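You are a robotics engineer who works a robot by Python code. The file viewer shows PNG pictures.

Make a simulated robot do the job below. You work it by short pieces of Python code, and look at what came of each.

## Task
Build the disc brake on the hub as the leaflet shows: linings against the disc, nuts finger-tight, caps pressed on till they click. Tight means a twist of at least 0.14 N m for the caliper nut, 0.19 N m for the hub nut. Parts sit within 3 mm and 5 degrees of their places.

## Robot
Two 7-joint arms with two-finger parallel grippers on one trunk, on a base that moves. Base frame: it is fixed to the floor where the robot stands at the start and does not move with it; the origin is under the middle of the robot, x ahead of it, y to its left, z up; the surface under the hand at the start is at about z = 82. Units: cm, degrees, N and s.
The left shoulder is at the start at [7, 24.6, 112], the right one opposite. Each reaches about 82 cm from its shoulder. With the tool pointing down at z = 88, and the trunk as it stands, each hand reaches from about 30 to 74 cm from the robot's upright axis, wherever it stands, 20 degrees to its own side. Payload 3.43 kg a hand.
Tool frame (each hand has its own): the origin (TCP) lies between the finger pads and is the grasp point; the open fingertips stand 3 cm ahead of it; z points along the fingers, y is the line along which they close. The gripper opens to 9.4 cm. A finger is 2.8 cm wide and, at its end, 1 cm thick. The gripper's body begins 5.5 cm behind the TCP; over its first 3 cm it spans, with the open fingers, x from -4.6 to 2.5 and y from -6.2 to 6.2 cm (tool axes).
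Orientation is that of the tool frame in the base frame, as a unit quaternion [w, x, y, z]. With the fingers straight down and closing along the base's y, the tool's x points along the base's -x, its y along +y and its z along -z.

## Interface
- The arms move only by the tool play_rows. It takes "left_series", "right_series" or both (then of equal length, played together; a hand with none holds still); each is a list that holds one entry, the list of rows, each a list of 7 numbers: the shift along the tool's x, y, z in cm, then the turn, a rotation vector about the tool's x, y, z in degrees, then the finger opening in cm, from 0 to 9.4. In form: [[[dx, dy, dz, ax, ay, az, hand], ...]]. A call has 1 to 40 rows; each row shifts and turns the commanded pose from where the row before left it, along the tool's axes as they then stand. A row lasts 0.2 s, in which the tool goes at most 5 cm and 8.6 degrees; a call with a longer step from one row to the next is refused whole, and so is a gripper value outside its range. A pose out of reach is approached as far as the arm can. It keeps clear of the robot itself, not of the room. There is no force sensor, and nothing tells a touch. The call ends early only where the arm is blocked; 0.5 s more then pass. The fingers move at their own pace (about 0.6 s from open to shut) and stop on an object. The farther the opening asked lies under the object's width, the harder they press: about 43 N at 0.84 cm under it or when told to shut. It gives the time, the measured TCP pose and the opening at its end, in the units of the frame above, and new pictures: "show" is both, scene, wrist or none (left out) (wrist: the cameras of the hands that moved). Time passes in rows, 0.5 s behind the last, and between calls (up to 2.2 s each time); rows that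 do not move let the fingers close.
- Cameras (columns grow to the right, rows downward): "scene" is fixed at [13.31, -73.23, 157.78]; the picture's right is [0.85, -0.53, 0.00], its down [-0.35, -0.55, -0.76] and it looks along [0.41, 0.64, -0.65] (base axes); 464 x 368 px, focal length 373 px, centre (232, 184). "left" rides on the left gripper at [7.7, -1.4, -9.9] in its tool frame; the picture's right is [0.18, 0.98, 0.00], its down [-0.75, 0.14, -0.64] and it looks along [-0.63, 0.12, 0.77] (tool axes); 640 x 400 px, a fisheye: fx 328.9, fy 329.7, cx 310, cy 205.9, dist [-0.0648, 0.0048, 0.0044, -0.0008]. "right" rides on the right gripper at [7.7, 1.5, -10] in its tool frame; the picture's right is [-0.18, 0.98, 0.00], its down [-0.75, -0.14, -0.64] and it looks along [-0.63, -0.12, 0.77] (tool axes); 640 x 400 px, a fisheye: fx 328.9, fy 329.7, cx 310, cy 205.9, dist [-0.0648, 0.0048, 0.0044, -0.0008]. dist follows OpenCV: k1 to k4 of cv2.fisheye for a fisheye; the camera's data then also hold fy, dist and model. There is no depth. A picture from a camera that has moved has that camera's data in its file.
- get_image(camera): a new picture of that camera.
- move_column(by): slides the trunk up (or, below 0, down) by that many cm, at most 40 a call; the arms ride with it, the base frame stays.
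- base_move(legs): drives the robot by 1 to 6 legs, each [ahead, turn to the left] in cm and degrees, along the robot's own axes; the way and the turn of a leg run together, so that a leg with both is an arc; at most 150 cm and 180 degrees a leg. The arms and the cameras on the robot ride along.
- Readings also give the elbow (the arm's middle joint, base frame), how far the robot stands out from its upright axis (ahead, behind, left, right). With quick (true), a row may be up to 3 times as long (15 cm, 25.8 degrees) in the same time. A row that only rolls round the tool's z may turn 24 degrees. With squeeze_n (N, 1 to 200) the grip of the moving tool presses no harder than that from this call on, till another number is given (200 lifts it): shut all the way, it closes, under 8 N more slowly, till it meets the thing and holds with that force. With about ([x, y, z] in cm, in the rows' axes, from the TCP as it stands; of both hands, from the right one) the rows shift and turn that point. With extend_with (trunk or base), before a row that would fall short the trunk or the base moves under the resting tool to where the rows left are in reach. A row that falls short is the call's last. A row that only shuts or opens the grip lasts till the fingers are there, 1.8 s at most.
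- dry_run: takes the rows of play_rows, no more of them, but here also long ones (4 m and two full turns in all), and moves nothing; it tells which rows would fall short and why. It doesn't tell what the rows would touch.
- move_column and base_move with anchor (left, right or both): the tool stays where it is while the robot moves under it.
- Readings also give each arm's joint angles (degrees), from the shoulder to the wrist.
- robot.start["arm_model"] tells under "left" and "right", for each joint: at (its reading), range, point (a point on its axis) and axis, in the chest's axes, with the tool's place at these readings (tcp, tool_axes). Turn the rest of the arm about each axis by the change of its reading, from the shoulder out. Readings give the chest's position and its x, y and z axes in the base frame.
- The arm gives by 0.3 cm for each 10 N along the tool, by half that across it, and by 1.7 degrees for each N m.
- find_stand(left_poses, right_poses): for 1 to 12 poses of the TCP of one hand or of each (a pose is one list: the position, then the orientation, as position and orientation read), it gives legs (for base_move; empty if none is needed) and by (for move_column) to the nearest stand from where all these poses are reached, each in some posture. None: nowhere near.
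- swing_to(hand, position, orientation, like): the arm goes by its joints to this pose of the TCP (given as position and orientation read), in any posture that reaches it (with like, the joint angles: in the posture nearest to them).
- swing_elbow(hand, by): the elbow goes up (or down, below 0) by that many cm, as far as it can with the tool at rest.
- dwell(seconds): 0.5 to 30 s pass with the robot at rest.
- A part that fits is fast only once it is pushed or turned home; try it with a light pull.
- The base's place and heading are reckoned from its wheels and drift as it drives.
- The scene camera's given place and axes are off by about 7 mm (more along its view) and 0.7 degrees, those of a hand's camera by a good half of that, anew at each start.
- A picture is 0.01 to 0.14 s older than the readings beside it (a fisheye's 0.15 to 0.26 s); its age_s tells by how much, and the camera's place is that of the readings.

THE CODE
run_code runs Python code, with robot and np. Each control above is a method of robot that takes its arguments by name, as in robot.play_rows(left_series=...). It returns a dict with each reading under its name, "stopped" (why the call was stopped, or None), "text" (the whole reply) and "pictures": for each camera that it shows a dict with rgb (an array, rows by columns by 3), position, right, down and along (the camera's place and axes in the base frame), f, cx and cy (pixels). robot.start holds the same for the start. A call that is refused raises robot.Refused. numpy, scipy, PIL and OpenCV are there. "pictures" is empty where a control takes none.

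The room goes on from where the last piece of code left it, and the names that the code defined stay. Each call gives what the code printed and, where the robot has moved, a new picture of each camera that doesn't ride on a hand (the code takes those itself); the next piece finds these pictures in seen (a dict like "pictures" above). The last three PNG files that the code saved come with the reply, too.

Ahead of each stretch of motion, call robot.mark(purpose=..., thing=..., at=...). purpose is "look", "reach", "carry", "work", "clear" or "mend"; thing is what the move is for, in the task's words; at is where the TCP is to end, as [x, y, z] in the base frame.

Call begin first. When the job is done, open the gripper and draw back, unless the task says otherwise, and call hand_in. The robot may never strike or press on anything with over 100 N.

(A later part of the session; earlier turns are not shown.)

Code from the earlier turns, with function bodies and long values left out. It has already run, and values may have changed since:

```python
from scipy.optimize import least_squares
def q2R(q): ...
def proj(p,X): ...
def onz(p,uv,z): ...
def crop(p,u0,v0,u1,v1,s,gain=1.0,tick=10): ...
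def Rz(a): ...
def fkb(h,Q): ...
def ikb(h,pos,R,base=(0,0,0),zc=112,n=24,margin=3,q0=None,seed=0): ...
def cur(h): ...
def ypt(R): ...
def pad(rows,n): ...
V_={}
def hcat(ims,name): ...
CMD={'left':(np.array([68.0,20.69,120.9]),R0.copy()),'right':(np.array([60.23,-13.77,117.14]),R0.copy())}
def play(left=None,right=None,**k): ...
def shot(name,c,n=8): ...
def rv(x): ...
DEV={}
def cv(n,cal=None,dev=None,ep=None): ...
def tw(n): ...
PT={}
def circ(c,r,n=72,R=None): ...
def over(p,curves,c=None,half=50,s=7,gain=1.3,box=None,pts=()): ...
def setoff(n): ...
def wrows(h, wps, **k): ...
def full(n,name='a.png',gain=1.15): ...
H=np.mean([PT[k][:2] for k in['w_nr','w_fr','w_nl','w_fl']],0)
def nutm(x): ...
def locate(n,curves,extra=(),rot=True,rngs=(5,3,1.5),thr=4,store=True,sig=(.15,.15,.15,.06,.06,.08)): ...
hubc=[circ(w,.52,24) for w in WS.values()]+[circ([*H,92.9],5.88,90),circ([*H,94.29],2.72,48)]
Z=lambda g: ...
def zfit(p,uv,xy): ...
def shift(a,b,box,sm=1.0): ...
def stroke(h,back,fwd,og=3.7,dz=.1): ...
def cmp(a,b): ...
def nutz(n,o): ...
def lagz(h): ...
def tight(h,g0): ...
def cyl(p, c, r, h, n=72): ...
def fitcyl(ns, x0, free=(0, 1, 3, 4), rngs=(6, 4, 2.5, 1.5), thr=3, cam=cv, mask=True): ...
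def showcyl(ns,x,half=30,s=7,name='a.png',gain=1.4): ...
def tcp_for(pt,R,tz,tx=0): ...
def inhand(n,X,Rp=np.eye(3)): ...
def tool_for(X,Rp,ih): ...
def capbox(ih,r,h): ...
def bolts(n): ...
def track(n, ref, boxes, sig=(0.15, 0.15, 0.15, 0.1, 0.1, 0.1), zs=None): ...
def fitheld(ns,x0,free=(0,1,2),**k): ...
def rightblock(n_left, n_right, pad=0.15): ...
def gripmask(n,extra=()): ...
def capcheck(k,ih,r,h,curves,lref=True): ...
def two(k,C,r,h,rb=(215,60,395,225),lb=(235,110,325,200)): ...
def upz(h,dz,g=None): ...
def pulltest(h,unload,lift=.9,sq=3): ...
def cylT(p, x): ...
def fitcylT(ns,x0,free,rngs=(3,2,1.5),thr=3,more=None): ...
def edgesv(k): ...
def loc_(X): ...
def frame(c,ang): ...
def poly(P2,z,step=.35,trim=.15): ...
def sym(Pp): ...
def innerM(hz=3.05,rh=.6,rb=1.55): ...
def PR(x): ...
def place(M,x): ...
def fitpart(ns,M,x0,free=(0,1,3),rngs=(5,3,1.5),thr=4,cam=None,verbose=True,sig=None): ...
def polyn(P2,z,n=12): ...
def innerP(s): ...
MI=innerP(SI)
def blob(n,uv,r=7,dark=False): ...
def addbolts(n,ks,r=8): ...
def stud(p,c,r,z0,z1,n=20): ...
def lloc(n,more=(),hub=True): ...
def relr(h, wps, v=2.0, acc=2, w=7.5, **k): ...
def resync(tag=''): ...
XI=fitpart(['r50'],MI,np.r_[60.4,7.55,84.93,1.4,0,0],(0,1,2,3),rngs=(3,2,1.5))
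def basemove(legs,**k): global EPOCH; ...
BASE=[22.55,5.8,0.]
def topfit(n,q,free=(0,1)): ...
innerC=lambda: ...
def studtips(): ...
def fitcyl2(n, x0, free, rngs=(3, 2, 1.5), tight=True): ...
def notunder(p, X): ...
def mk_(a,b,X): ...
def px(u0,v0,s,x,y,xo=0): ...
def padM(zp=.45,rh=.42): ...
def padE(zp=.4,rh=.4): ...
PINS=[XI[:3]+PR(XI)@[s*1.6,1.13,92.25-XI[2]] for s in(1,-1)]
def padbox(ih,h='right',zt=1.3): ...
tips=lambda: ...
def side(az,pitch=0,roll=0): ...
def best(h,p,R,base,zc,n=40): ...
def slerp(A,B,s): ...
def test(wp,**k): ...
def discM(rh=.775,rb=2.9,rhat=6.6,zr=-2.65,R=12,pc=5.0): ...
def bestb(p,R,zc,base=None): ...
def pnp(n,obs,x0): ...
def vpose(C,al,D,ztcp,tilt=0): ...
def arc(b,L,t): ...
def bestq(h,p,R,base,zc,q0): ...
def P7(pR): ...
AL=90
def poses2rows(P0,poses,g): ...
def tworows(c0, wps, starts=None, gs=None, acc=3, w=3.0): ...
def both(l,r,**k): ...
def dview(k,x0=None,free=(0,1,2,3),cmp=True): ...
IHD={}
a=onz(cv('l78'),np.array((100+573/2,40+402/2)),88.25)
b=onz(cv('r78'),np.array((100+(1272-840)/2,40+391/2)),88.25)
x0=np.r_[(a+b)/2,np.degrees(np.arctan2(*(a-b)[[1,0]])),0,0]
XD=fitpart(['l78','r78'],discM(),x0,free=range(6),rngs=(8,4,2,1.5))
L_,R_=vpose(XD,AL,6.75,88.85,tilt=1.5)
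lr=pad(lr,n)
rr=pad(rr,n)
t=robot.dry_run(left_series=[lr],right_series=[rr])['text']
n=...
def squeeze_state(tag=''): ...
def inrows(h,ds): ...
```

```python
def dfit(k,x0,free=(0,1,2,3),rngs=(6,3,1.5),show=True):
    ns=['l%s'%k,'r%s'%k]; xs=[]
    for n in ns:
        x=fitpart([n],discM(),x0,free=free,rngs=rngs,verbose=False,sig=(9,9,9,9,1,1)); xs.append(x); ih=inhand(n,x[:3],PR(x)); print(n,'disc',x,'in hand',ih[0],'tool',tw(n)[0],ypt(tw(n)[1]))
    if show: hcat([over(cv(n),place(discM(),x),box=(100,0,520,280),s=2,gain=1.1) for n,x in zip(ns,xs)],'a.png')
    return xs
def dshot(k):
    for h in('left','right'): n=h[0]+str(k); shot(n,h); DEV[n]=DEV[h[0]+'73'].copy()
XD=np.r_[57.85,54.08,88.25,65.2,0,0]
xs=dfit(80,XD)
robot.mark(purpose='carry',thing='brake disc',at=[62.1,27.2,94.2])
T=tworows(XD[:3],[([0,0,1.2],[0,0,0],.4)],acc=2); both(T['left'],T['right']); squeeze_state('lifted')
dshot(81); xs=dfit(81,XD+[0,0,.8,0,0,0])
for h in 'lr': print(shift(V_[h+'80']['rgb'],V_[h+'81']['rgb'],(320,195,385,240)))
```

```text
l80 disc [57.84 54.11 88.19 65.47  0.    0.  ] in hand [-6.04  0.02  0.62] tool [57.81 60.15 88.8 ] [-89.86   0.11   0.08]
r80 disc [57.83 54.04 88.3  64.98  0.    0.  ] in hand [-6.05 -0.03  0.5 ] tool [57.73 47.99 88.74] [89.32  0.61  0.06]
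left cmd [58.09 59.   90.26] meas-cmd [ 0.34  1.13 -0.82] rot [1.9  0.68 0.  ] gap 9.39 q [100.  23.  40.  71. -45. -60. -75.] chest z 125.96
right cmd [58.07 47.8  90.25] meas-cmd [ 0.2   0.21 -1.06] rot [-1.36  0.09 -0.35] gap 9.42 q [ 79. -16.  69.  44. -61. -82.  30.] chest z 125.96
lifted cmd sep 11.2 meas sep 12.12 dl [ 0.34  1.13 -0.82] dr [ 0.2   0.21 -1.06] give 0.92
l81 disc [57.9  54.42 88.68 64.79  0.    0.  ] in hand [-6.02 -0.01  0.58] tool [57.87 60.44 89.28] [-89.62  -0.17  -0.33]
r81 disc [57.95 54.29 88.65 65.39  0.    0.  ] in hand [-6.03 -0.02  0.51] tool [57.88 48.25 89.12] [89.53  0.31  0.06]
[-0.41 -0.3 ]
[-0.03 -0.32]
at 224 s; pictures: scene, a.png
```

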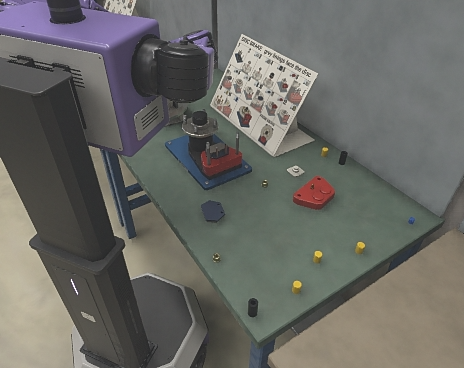

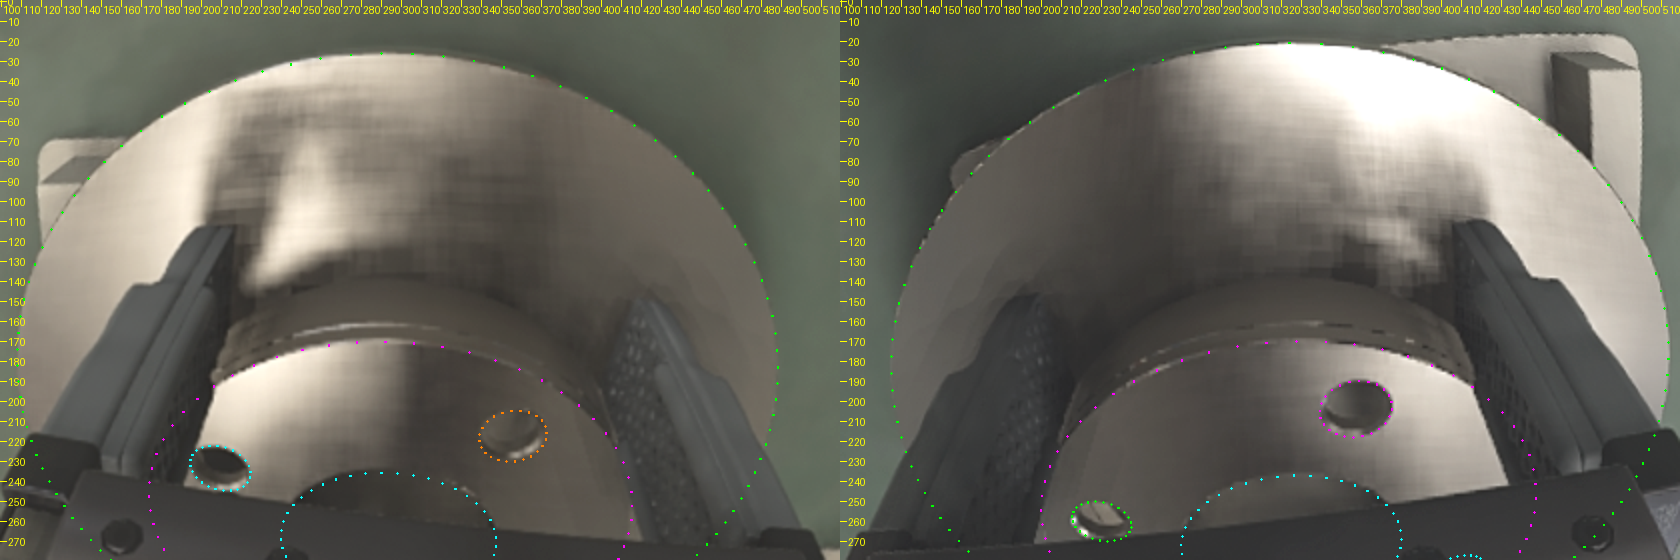

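```python
def addrows(a,b): return [[x+y for x,y in zip(p[:6],q[:6])]+[9.4] for p,q in zip(a,b)]
T=tworows(XD[:3],[([0,0,.6],[0,0,0],.15)],acc=2); n=len(T['left'])
both(addrows(T['left'],inrows('left',[.3/n]*n)),addrows(T['right'],inrows('right',[.35/n]*n))); squeeze_state('more')
dshot(82); xs=dfit(82,XD+[0,0.3,1.0,0,0,0],show=False)
for h in 'lr': print(shift(V_[h+'81']['rgb'],V_[h+'82']['rgb'],(320,195,385,240)))
def Jw(h,q):
    p,R,ax,pt=fkb(h,np.array([q],float)); B=Rz(BASE[2]); return np.r_[B@np.cross(ax[0],p[0]-pt[0]).T,B@ax[0].T]
ql,qr=V_['l80']['q'],V_['r80']['q']
obs=[('left',ql,[0,1,0],0,[-.12,.91,.02,1.13,-.16,.25]),('right',qr,[0,-1,0],0,[.05,-.72,-.12,-1.13,.17,.32]),('left',ql,[0,0,-1],1,[.14,.29,-.72,.33,.49,.16]),('right',qr,[0,0,-1],1,[.09,.27,-.8,-.33,0,.17])]
def pred(c,h,q,f):
    J=Jw(h,q); F=np.array(f,float); w=np.r_[F,np.cross([0,0,-2.5],F)]; d=J@(c*(J.T@w)); return np.r_[d[:3],np.degrees(d[3:])]
def res(x): c=np.exp(x[:7]); return np.r_[np.concatenate([(pred(c,h,q,f)*(40 if k==0 else x[7])-o)/np.array([.1]*3+[.2]*3) for h,q,f,k,o in obs]),np.diff(x[:7])/1.0]
s=least_squares(res,np.r_[np.full(7,np.log(1e-5)),16]); CJ=np.exp(s.x[:7]); print('k Nm/rad',(.01/CJ).round(),'W/2',s.x[7],np.abs(s.fun).max())
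for f_,z in((0,89),(.0,96),(.4,102),(.7,102),(1,102),(1,94)):
    C=XD[:2]+(np.array(H[:2])-XD[:2])*f_; a=90-18.7*f_; out=[]
    for h,P_,q0,sg in zip(('left','right'),vpose(C,a,6.1,z),(ql,qr),(1,-1)):
        err,Q=ikb(h,*P_,base=BASE,zc=126,q0=q0 if f_<.5 or h=='left' else [115,25,55,125,-62,-75,62],n=3); u=Rz(a)@[sg,0,0]; i=np.argmin(err)
        out.append(((pred(CJ,h,Q[i],u)[:3]@u*40).round(2),(pred(CJ,h,Q[i],[0,0,-1])[:3]*s.x[7]@np.c_[u,[0,0,1]]).round(2),Q[i].round()))
    print(f_,z,out)
```

```text
left cmd [58.09 58.7  90.86] meas-cmd [ 0.17  1.45 -1.03] rot [2.14 0.6  0.25] gap 9.39 q [101.  23.  40.  71. -45. -60. -75.] chest z 125.96
right cmd [58.07 48.15 90.85] meas-cmd [ 0.26 -0.07 -1.17] rot [-1.27  0.16 -0.03] gap 9.42 q [ 80. -16.  69.  44. -60. -82.  30.] chest z 125.96
more cmd sep 10.55 meas sep 12.07 dl [ 0.17  1.45 -1.03] dr [ 0.26 -0.07 -1.17] give 1.52
l82 disc [57.88 54.43 89.03 65.68  0.    0.  ] in hand [-6.01  0.    0.58] tool [57.82 60.43 89.66] [-89.44  -0.47  -0.28]
r82 disc [57.89 54.45 89.02 65.79  0.    0.  ] in hand [-6.06  0.    0.55] tool [57.87 48.39 89.53] [89.76  0.37  0.13]
[ 0.14 -0.13]
[-0.   -0.12]
k Nm/rad [2019. 3089. 1631. 2337.  659.  464.  465.] W/2 22.270572061562284 5.079437346614431
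0 89 [(np.float64(0.9), array([-0.1 , -0.38]), array([ 99.,  23.,  39.,  69., -44., -59., -77.])), (np.float64(0.46), array([ 0.17, -0.29]), array([ 77., -17.,  71.,  41., -63., -84.,  29.]))]
0.0 96 [(np.float64(0.83), array([-0.07, -0.4 ]), array([109.,  26.,  39.,  76., -40., -65., -74.])), (np.float64(0.4), array([ 0.16, -0.31]), array([ 88., -13.,  70.,  51., -54., -88.,  34.]))]
0.4 102 [(np.float64(0.82), array([-0.04, -0.36]), array([117.,  20.,  46.,  91., -42., -69., -60.])), (np.float64(0.44), array([ 0.18, -0.32]), array([103.,  15.,  69.,  98., -55., -84.,  56.]))]
0.7 102 [(np.float64(0.87), array([-0.04, -0.31]), array([120.,   7.,  48.,  94., -39., -65., -56.])), (np.float64(0.53), array([ 0.18, -0.24]), array([115.,  28.,  58., 119., -58., -74.,  61.]))]
1 102 [(np.float64(0.95), array([-0.04, -0.27]), array([120.,  -6.,  52.,  90., -35., -65., -53.])), (np.float64(0.56), array([ 0.15, -0.16]), array([126.,  43.,  46., 137., -65., -71.,  66.]))]
1 94 [(np.float64(1.06), array([-0.05, -0.25]), array([109.,  -9.,  49.,  86., -46., -59., -51.])), (np.float64(0.7), array([ 0.17, -0.16]), array([111.,  40.,  44., 132., -82., -65.,  70.]))]
at 225 s; pictures: scene
```

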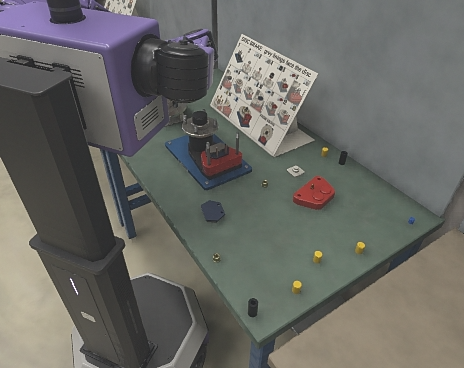

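```python
Cn=np.array([57.88,54.44,89.02])
T=tworows(Cn,[([.2,-3,1.2],[0,0,-1.8],.8)],acc=3); n=len(T['left'])
both(addrows(T['left'],inrows('left',[-.12/n]*n)),addrows(T['right'],inrows('right',[-.13/n]*n))); squeeze_state('go')
dshot(83); xs=dfit(83,np.r_[Cn+[.2,-3,1.2],63.9,0,0],show=True)
for h in 'lr': print(shift(V_[h+'82']['rgb'],V_[h+'83']['rgb'],(320,195,385,240)))
```

```text
left cmd [58.42 55.81 92.06] meas-cmd [ 0.31  1.07 -1.03] rot [2.24 0.78 0.18] gap 9.39 q [102.  22.  40.  76. -48. -60. -70.] chest z 126.12
right cmd [58.07 45.02 92.05] meas-cmd [ 0.13 -0.05 -1.32] rot [-1.35  0.14 -0.18] gap 9.42 q [ 83.  -7.  69.  60. -63. -81.  38.] chest z 126.12
go cmd sep 10.8 meas sep 11.92 dl [ 0.31  1.07 -1.03] dr [ 0.13 -0.05 -1.32] give 1.12
l83 disc [58.03 51.32 90.25 63.79  0.    0.  ] in hand [-6.01 -0.03  0.6 ] tool [58.2  57.32 90.9 ] [-91.28  -0.51  -0.51]
r83 disc [58.04 51.31 90.18 63.84  0.    0.  ] in hand [-6.05 -0.01  0.53] tool [57.8  45.27 90.69] [87.82  0.24  0.09]
[ 0.18 -0.24]
[-0.02 -0.06]
at 227 s; pictures: scene, a.png
```

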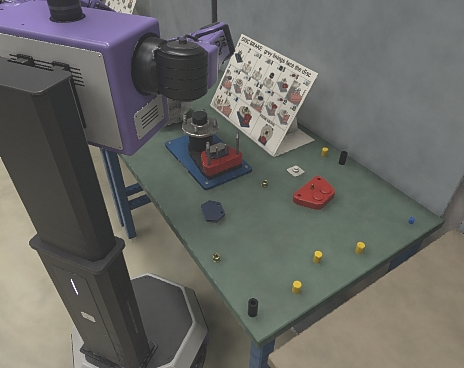

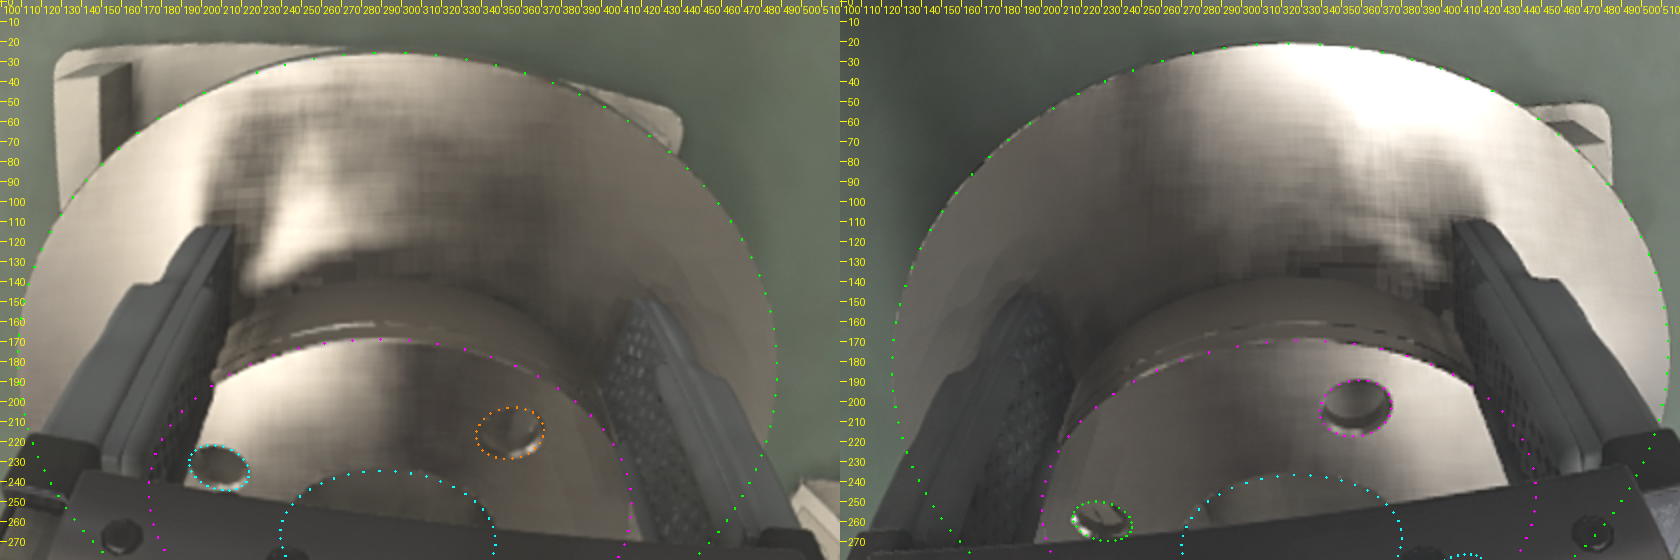

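```python
Cn=np.array([58.03,51.31,90.22])
T=tworows(Cn,[([.6,-9,11.3],[0,0,-5.3],1.1),([.85,-13,11.8],[0,0,-7.6],1.1)],acc=3); print(len(T['left']))
t=robot.dry_run(left_series=[T['left']],right_series=[T['right']])['text']; print(t)
if 'every row is in reach' in t:
    both(T['left'],T['right']); squeeze_state('mid')
    dshot(84); xs=dfit(84,np.r_[Cn+[.85,-13,11.8],56.2,0,0],show=False)
    for h in 'lr': print(shift(V_[h+'83']['rgb'],V_[h+'84']['rgb'],(320,195,385,240)))
    full('r84','a.png'); full('l84','b.png')
```

```text
20
every row is in reach
left cmd [ 59.87  42.72 103.86] meas-cmd [ 0.42  1.04 -1.17] rot [ 2.46  0.49 -0.74] gap 9.39 q [120.  15.  46.  93. -39. -68. -59.] chest z 125.97
right cmd [ 58.09  32.07 103.85] meas-cmd [-0.1  -0.21 -1.34] rot [-1.4   0.44 -1.1 ] gap 9.42 q [104.  21.  69. 106. -57. -84.  62.] chest z 125.97
mid cmd sep 10.8 meas sep 12.12 dl [ 0.42  1.04 -1.17] dr [-0.1  -0.21 -1.34] give 1.32
l84 disc [ 58.86  38.31 101.89  55.08   0.     0.  ] in hand [-5.98 -0.03  0.6 ] tool [ 59.92  44.19 102.55] [-99.76  -0.57  -0.58]
r84 disc [ 58.91  38.13 101.87  55.39   0.     0.  ] in hand [-6.06 -0.    0.62] tool [ 57.78  32.18 102.47] [79.27  0.19  0.16]
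[ 0.92 -0.95]
[ 1.09 -0.91]
at 232 s; pictures: scene, a.png, b.png
```

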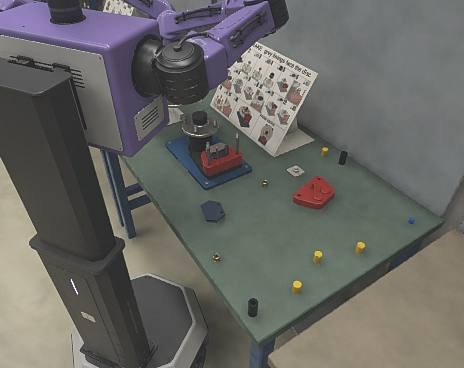

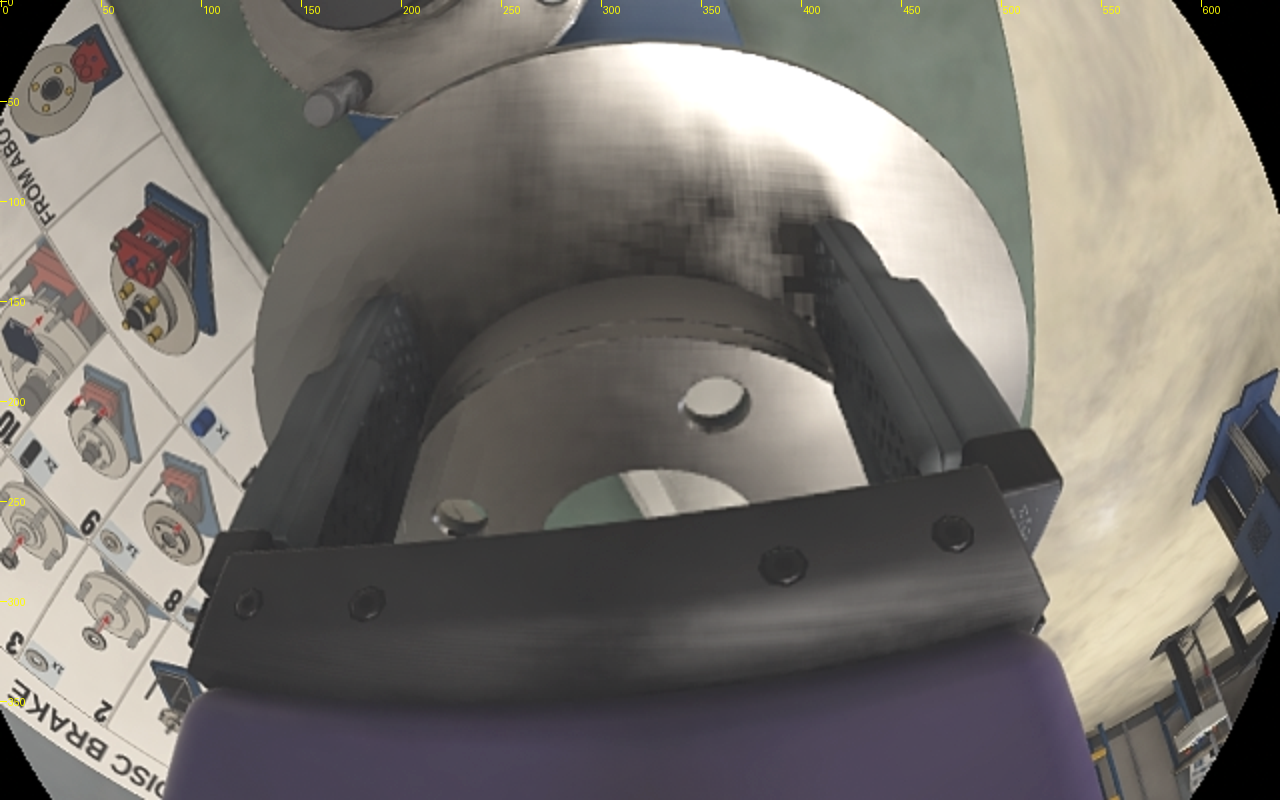

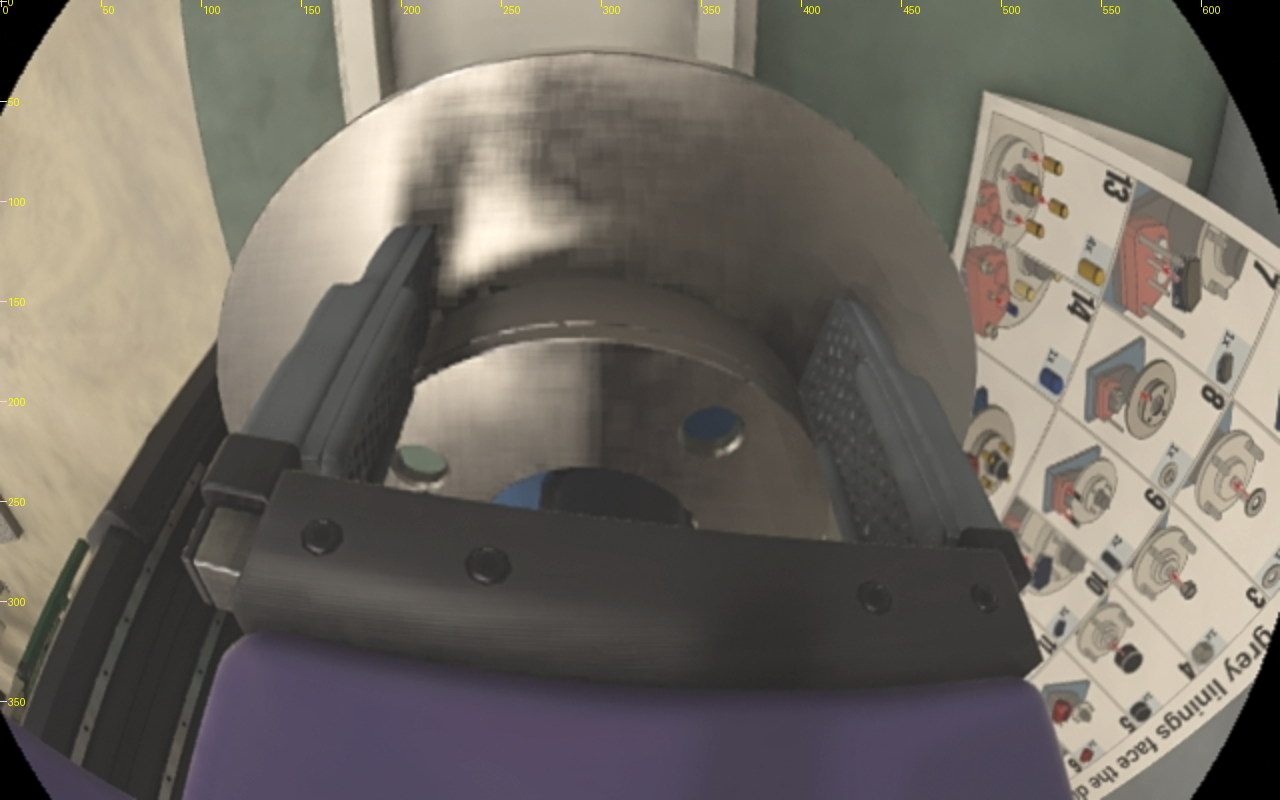

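```python
def dhull(n,x):
    t,R=tw(n); P_=np.concatenate(place([circ([0,0,-2.65],12.05,48),circ([0,0,-3.7],12.05,48)],x)); return (P_-t)@R
print(len(hubc))
ihr=inhand('r84',xs[1][:3],PR(xs[1]))
t,R=locate('r84',hubc,extra=[dhull('r84',xs[1])])
xr=fitpart(['r84'],discM(),xs[1],free=(0,1,2,3)); 
Cn=np.r_[xr[:2],101.88]; an=(xr[3]+xs[0][3])/2
d=np.array([H[0]-Cn[0],H[1]-Cn[1],-.4]); print(d,46.5-an)
T=tworows(Cn,[(d,[0,0,46.5-an],1.1)],acc=3); n=len(T['left'])
T['left']=addrows(T['left'],inrows('left',[.05/n]*n)); T['right']=addrows(T['right'],inrows('right',[.08/n]*n))
t=robot.dry_run(left_series=[T['left']],right_series=[T['right']])['text']; print(t)
if 'every row is in reach' in t:
    both(T['left'],T['right']); squeeze_state('hub')
    dshot(85); DEV['r85']=DEV['r84'].copy(); xs=dfit(85,np.r_[Cn+d,46.5,0,0],show=False)
    for h in 'lr': print(shift(V_[h+'84']['rgb'],V_[h+'85']['rgb'],(250,160,380,185)))
    full('r85','a.png'); full('l85','b.png')
```

```text
6
r84 tool [ 57.67  32.21 102.53] [79.18  0.26  0.18] dev [-0.07 -0.01  0.    0.    0.   -0.  ] n 22 mad 0.44 | tool-cmd [-0.42  0.14 -1.32] [-1.44  0.43 -0.64]
part [ 58.82  38.17 101.92  55.29   0.     0.  ] n 80 mad 0.37
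[  1.23 -16.69  -0.4 ] -8.685732823341446
every row is in reach
left cmd [ 61.77  25.78 103.46] meas-cmd [ 0.41  1.02 -1.11] rot [ 2.4   0.1  -1.29] gap 9.39 q [119.  -6.  54.  90. -37. -67. -51.] chest z 126.18
right cmd [ 58.43  15.64 103.45] meas-cmd [-0.35 -0.2  -1.29] rot [-1.13  0.81 -1.49] gap 9.42 q [112.  52.  59. 138. -67. -84.  73.] chest z 126.18
hub cmd sep 10.67 meas sep 12.07 dl [ 0.41  1.02 -1.11] dr [-0.35 -0.2  -1.29] give 1.4
l85 disc [ 59.94  21.59 101.5   46.23   0.     0.  ] in hand [-5.98 -0.01  0.64] tool [ 61.9   27.24 102.18] [-108.93   -0.46   -0.55]
r85 disc [ 59.89  21.5  101.5   46.34   0.     0.  ] in hand [-6.06  0.01  0.68] tool [ 57.83  15.8  102.14] [70.01  0.29  0.43]
[-2.96 -0.67]
[12.72  3.07]
at 236 s; pictures: scene, a.png, b.png
```

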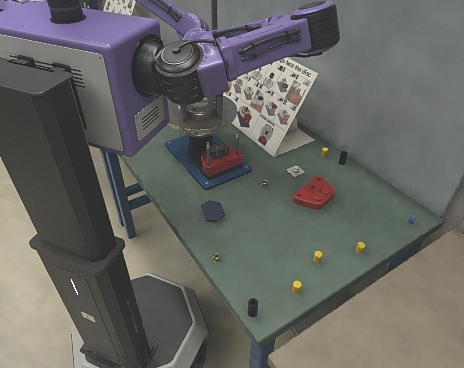

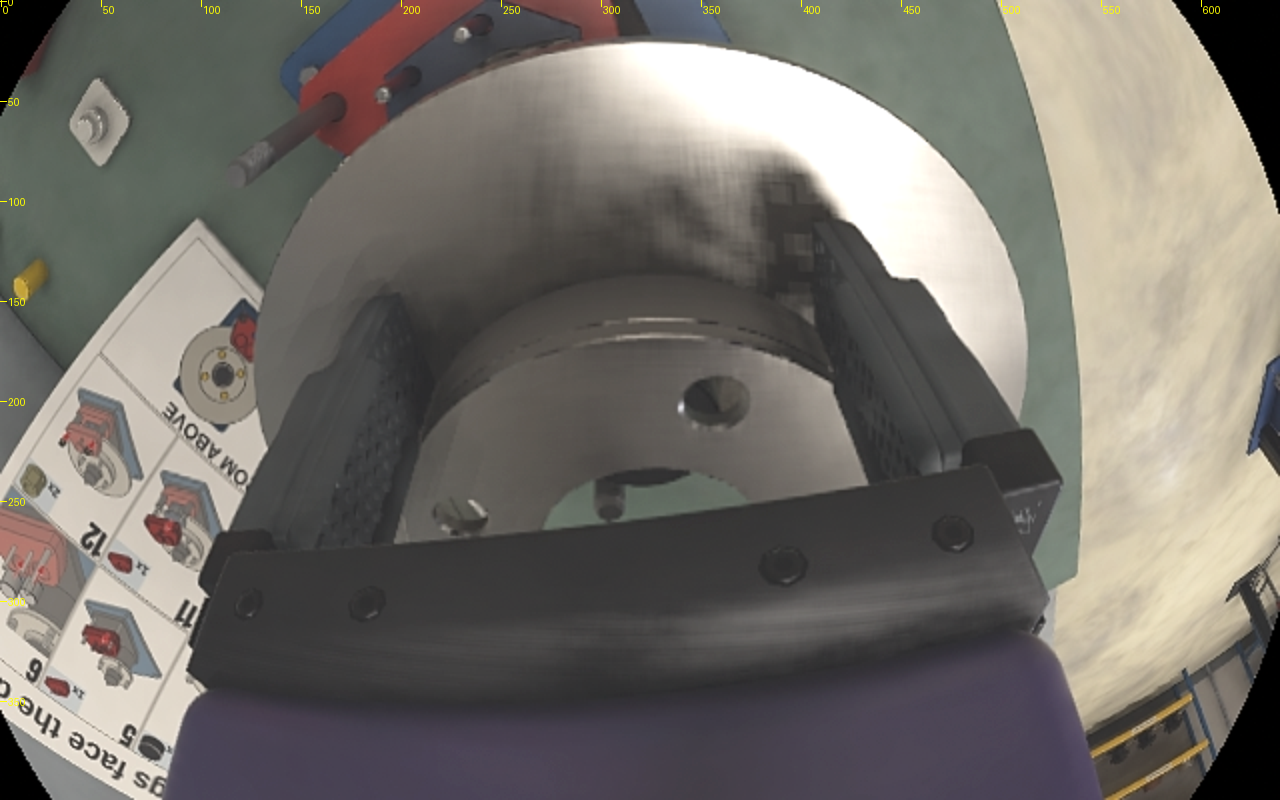

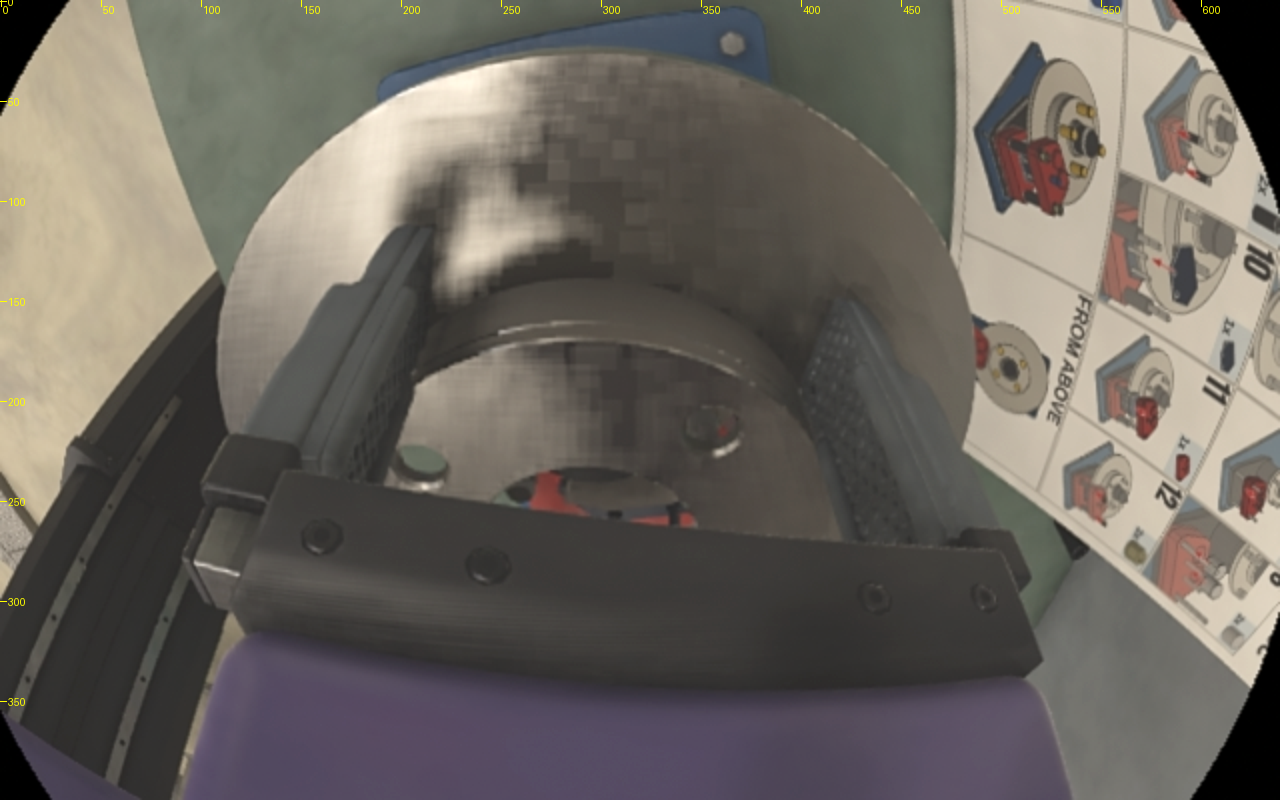

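```python
def dopts(n,obs,sig=(.3,.3,.15,.08,.08,.1),extra_curves=None):
    X=np.array([o[0] for o in obs],float); U=np.array([o[1] for o in obs],float); d0=np.array(DEV.get(n,np.zeros(6)))
    s=least_squares(lambda d:np.r_[(proj(cv(n,dev=d),X)-U).ravel()/.5,d/np.array(sig)],d0); DEV[n]=s.x
    print(n,'dev',s.x,'res',(s.fun[:-6]*.5).round(1),'tool',tw(n)[0])
hcat([crop(V_['r85'],105,5,245,100,6,gain=1.5),crop(V_['r85'],285,225,345,270,8,gain=2.2)],'b.png')
c_=cv('r85'); print(proj(c_,np.array([PT['c_f'],*PINS,PT['w_fl'],PT['b_fr']])),proj(cv('l85'),PT['b_fl']),blob('l85',(366,22),8))
t,R=locate('r85',innerC()[:3]+tips(),extra=[dhull('r85',xs[1])])
over(cv('r85'),place(MI,XI)[:3]+tips()+[circ(p,.25,12) for p in PINS]+[circ(PT['w_fl'],.48,16),circ([H[0],H[1],96.8],2.43,60)],box=(100,0,380,270),s=4,gain=1.6).save('a.png')
```

```text
[[116.58  88.67]
 [190.08  47.28]
 [229.44  17.24]
 [302.34 255.83]
 [153.48  38.42]] [367.27  23.77] (np.float64(365.58831003811946), np.float64(21.313850063532403))
r85 tool [ 57.89  15.8  102.18] [70.01  0.28  0.44] dev [-0.01 -0.01  0.03 -0.    0.01 -0.  ] n 52 mad 0.3 | tool-cmd [-0.54  0.16 -1.27] [-1.26  0.89 -1.12]
at 236 s; pictures: b.png, a.png
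```

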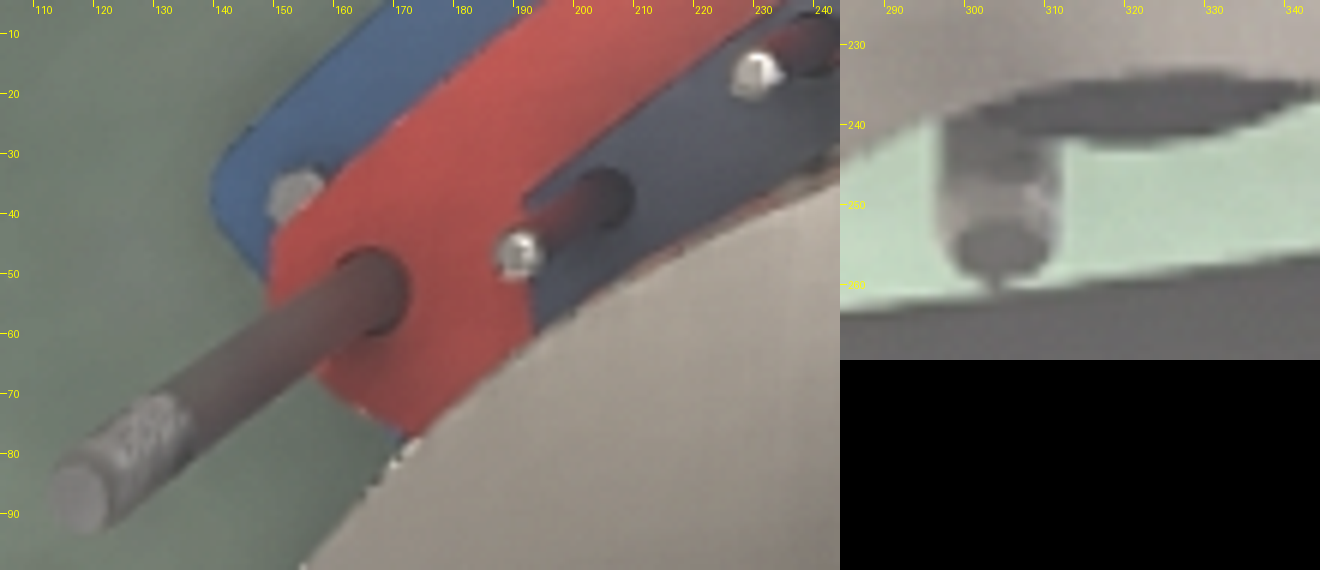

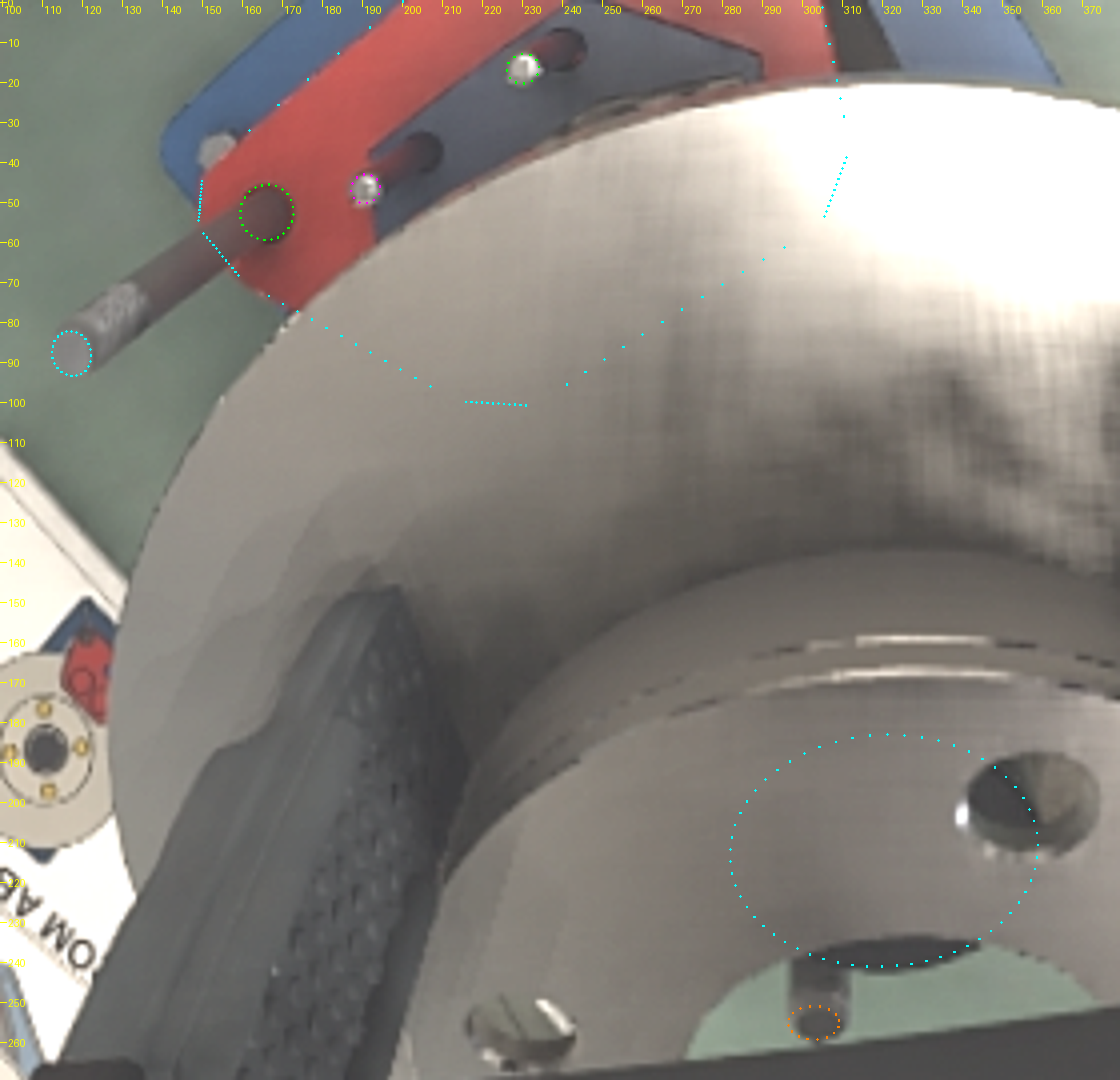

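```python
xr=fitpart(['r85'],discM(),xs[1],free=(0,1,2,3))
Cn=xr[:3].copy(); d=np.array([H[0]-Cn[0],H[1]-Cn[1],0]); da=46.5-46.3
T=tworows(Cn,[(d+[0,0,-1.5],[0,0,da],.8),(d+[0,0,-4.5],[0,0,da],.7)],acc=3); n=len(T['left'])
T['left']=addrows(T['left'],inrows('left',[.04/n]*n)); T['right']=addrows(T['right'],inrows('right',[.06/n]*n))
t=robot.dry_run(left_series=[T['left']],right_series=[T['right']])['text']; print(t)
def dloc(k,x0,prev):
    dshot(k); n='r%s'%k; DEV[n]=DEV['r%s'%prev].copy()
    x=fitpart([n],discM(),x0,free=(0,1,2,3),rngs=(6,3,1.5),verbose=False)
    locate(n,innerC()[:3]+tips(),extra=[dhull(n,x)])
    return dfit(k,x,show=False)
if 'every row is in reach' in t:
    both(T['left'],T['right']); squeeze_state('low')
    xs=dloc(86,np.r_[Cn+d+[0,0,-4.2],46.5,0,0],85)
    over(cv('r86'),place(MI,XI)[:3]+tips()+[circ(p,.25,12) for p in PINS]+[circ(PT[k],.48,16) for k in('w_nr','w_fr')]+[circ([H[0],H[1],96.8],2.43,60)],box=(60,0,420,280),s=3,gain=1.6).save('a.png'); full('l86','b.png')
```

```text
part [ 59.94  21.49 101.53  46.29   0.     0.  ] n 81 mad 0.4
every row is in reach
left cmd [61.84 25.74 98.96] meas-cmd [ 0.32  0.99 -1.19] rot [ 2.49  0.17 -1.49] gap 9.39 q [114.  -8.  51.  88. -42. -63. -51.] chest z 125.9
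right cmd [58.58 15.68 98.95] meas-cmd [-0.43 -0.27 -1.21] rot [-1.27  1.   -1.85] gap 9.42 q [106.  50.  56. 136. -76. -80.  73.] chest z 125.9
low cmd sep 10.57 meas sep 12.01 dl [ 0.32  0.99 -1.19] dr [-0.43 -0.27 -1.21] give 1.43
r86 tool [58.02 15.7  97.66] [69.91  0.18  0.51] dev [ 0.04 -0.06  0.04 -0.01  0.01  0.01] n 56 mad 0.22 | tool-cmd [-0.56  0.02 -1.29] [-1.33  0.99 -1.42]
l86 disc [60.02 21.51 96.92 46.25  0.    0.  ] in hand [-6.   -0.01  0.64] tool [61.98 27.17 97.61] [-109.01   -0.51   -0.62]
r86 disc [60.08 21.39 97.01 46.35  0.    0.  ] in hand [-6.05  0.01  0.67] tool [58.02 15.7  97.66] [69.91  0.18  0.51]
at 238 s; pictures: scene, a.png, b.png
```

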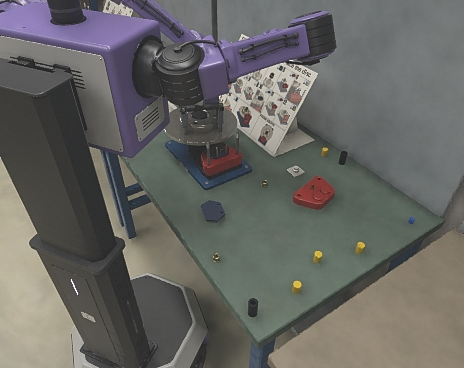

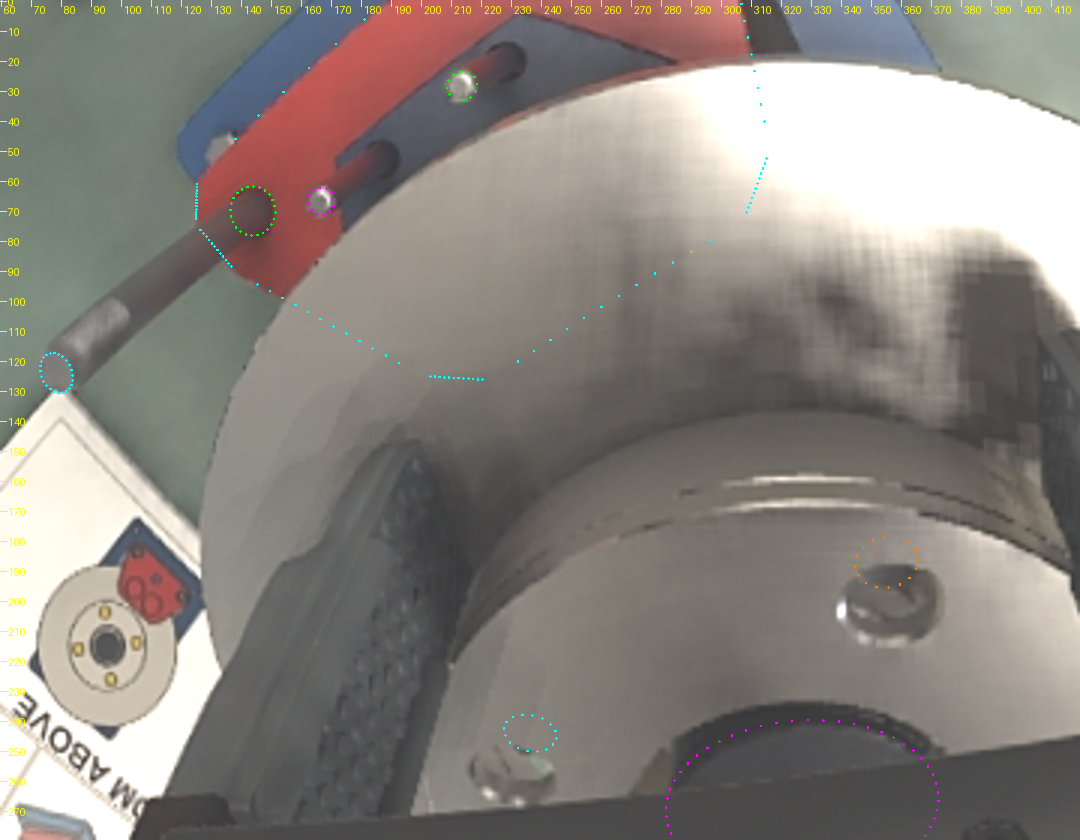

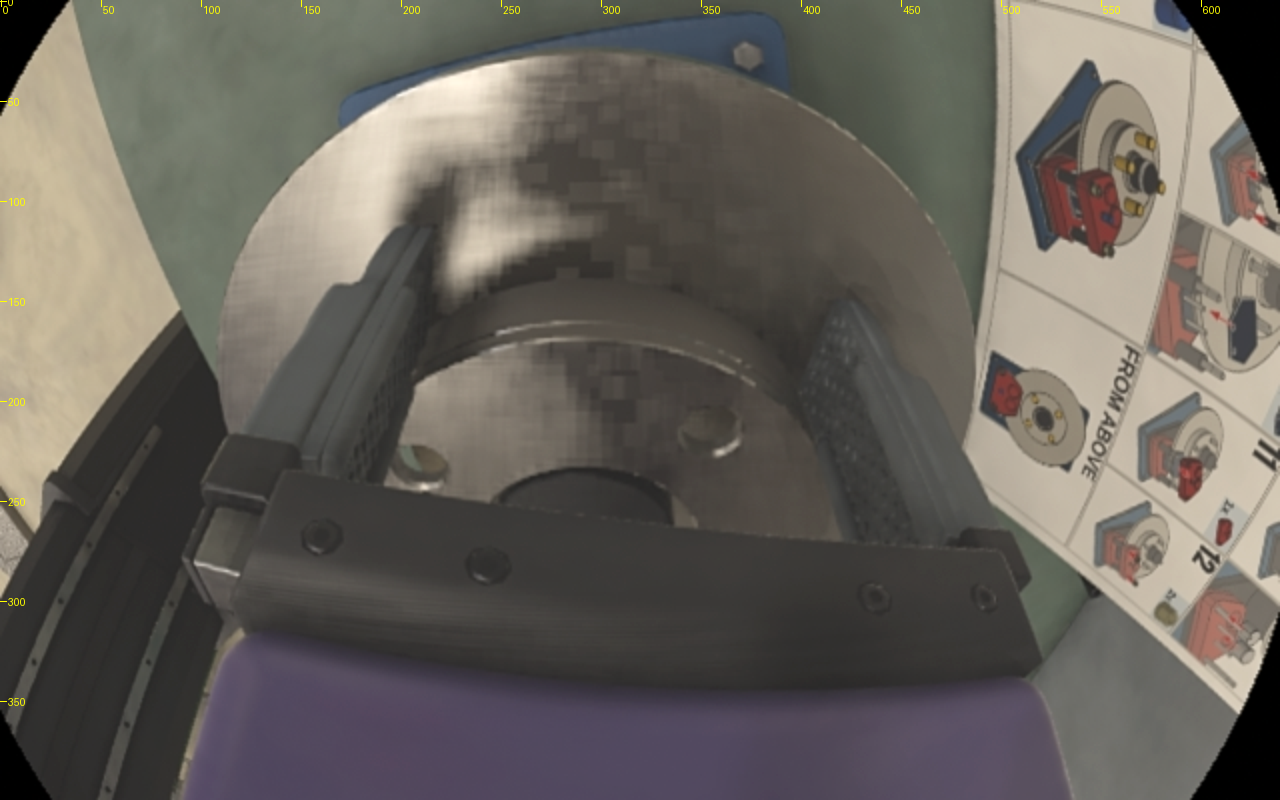

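```python
Cn=np.array([60.07,21.42,97.0])
T=tworows(Cn,[([0,.06,-.3],[0,0,.15],.3),([0,.06,-2.0],[0,0,.15],.35)],acc=2)
both(T['left'],T['right']); squeeze_state('studs')
xs=dloc(87,np.r_[Cn+[0,.06,-2],46.5,0,0],86)
hcat([crop(V_[n],180,140,430,285,3,gain=1.6) for n in('l87','r87')],'a.png')
```

```text
left cmd [61.83 25.8  96.96] meas-cmd [ 0.4   1.21 -1.05] rot [ 2.17  0.23 -1.32] gap 9.39 q [112.  -9.  50.  87. -43. -61. -51.] chest z 125.9
right cmd [58.59 15.74 96.95] meas-cmd [-0.53 -0.14 -1.11] rot [-1.3   0.84 -1.84] gap 9.42 q [103.  48.  55. 134. -80. -77.  73.] chest z 125.9
studs cmd sep 10.57 meas sep 12.14 dl [ 0.4   1.21 -1.05] dr [-0.53 -0.14 -1.11] give 1.57
r87 tool [57.97 15.82 95.72] [70.16  0.17  0.41] dev [ 0.03 -0.11 -0.06 -0.    0.01  0.01] n 53 mad 0.27 | tool-cmd [-0.63  0.08 -1.23] [-1.37  0.89 -1.32]
l87 disc [60.05 21.64 95.11 46.39  0.    0.  ] in hand [-6.   -0.01  0.6 ] tool [61.99 27.31 95.74] [-108.71   -0.26   -0.61]
r87 disc [60.01 21.51 95.07 46.28  0.    0.  ] in hand [-6.04  0.    0.67] tool [57.97 15.82 95.72] [70.16  0.17  0.41]
at 240 s; pictures: scene, a.png
```

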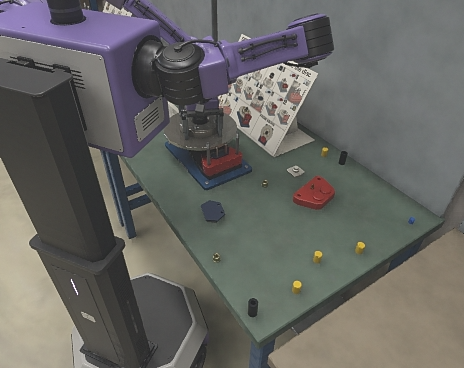

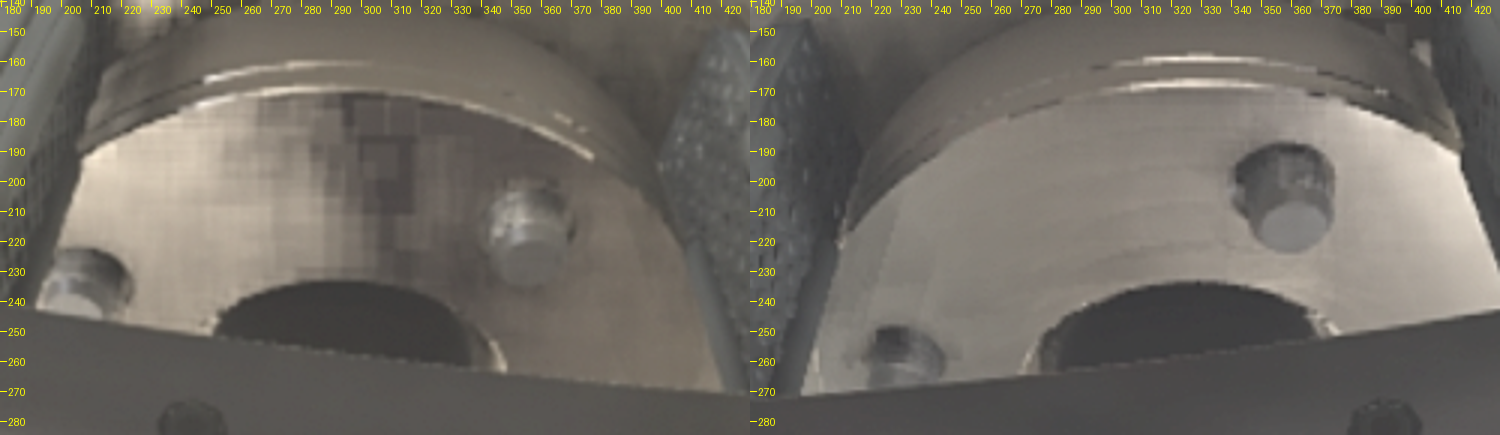

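```python
Cn=np.array([60.03,21.55,95.08])
T=tworows(Cn,[([0,-.05,-1.3],[0,0,0],.35),([0,0,-2.5],[0,0,0],.25)],acc=2)
both(T['left'],T['right']); squeeze_state('seat')
xs=dloc(88,np.r_[H[0],H[1],93.55,46.5,0,0],87)
hcat([crop(V_[n],180,140,430,285,3,gain=1.6) for n in('l88','r88')],'a.png')
shot('s88','scene'); crop(V_['s88'],155,95,255,185,10,gain=1.4).save('b.png')
```

```text
left cmd [61.83 25.8  94.46] meas-cmd [ 0.42  0.98 -0.01] rot [ 1.77 -0.21 -1.38] gap 9.39 q [109. -10.  48.  85. -44. -59. -52.] chest z 126.24
right cmd [58.59 15.74 94.45] meas-cmd [-0.47 -0.1  -0.14] rot [-1.01  0.05 -1.85] gap 9.42 q [100.  48.  55. 133. -84. -76.  73.] chest z 126.24
seat cmd sep 10.57 meas sep 11.87 dl [ 0.42  0.98 -0.01] dr [-0.47 -0.1  -0.14] give 1.3
r88 tool [57.93 15.83 94.22] [70.15  0.77 -0.26] dev [-0.01 -0.1  -0.02 -0.01  0.01  0.  ] n 52 mad 0.19 | tool-cmd [-0.66  0.09 -0.23] [-1.03  0.06 -1.34]
l88 disc [60.11 21.48 93.58 46.66  0.    0.  ] in hand [-5.99  0.02  0.68] tool [62.01 27.16 94.27] [-108.72   -0.12   -0.08]
r88 disc [60.03 21.52 93.58 46.18  0.    0.  ] in hand [-6.05 -0.04  0.72] tool [57.93 15.83 94.22] [70.15  0.77 -0.26]
at 243 s; pictures: scene, a.png, b.png
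```

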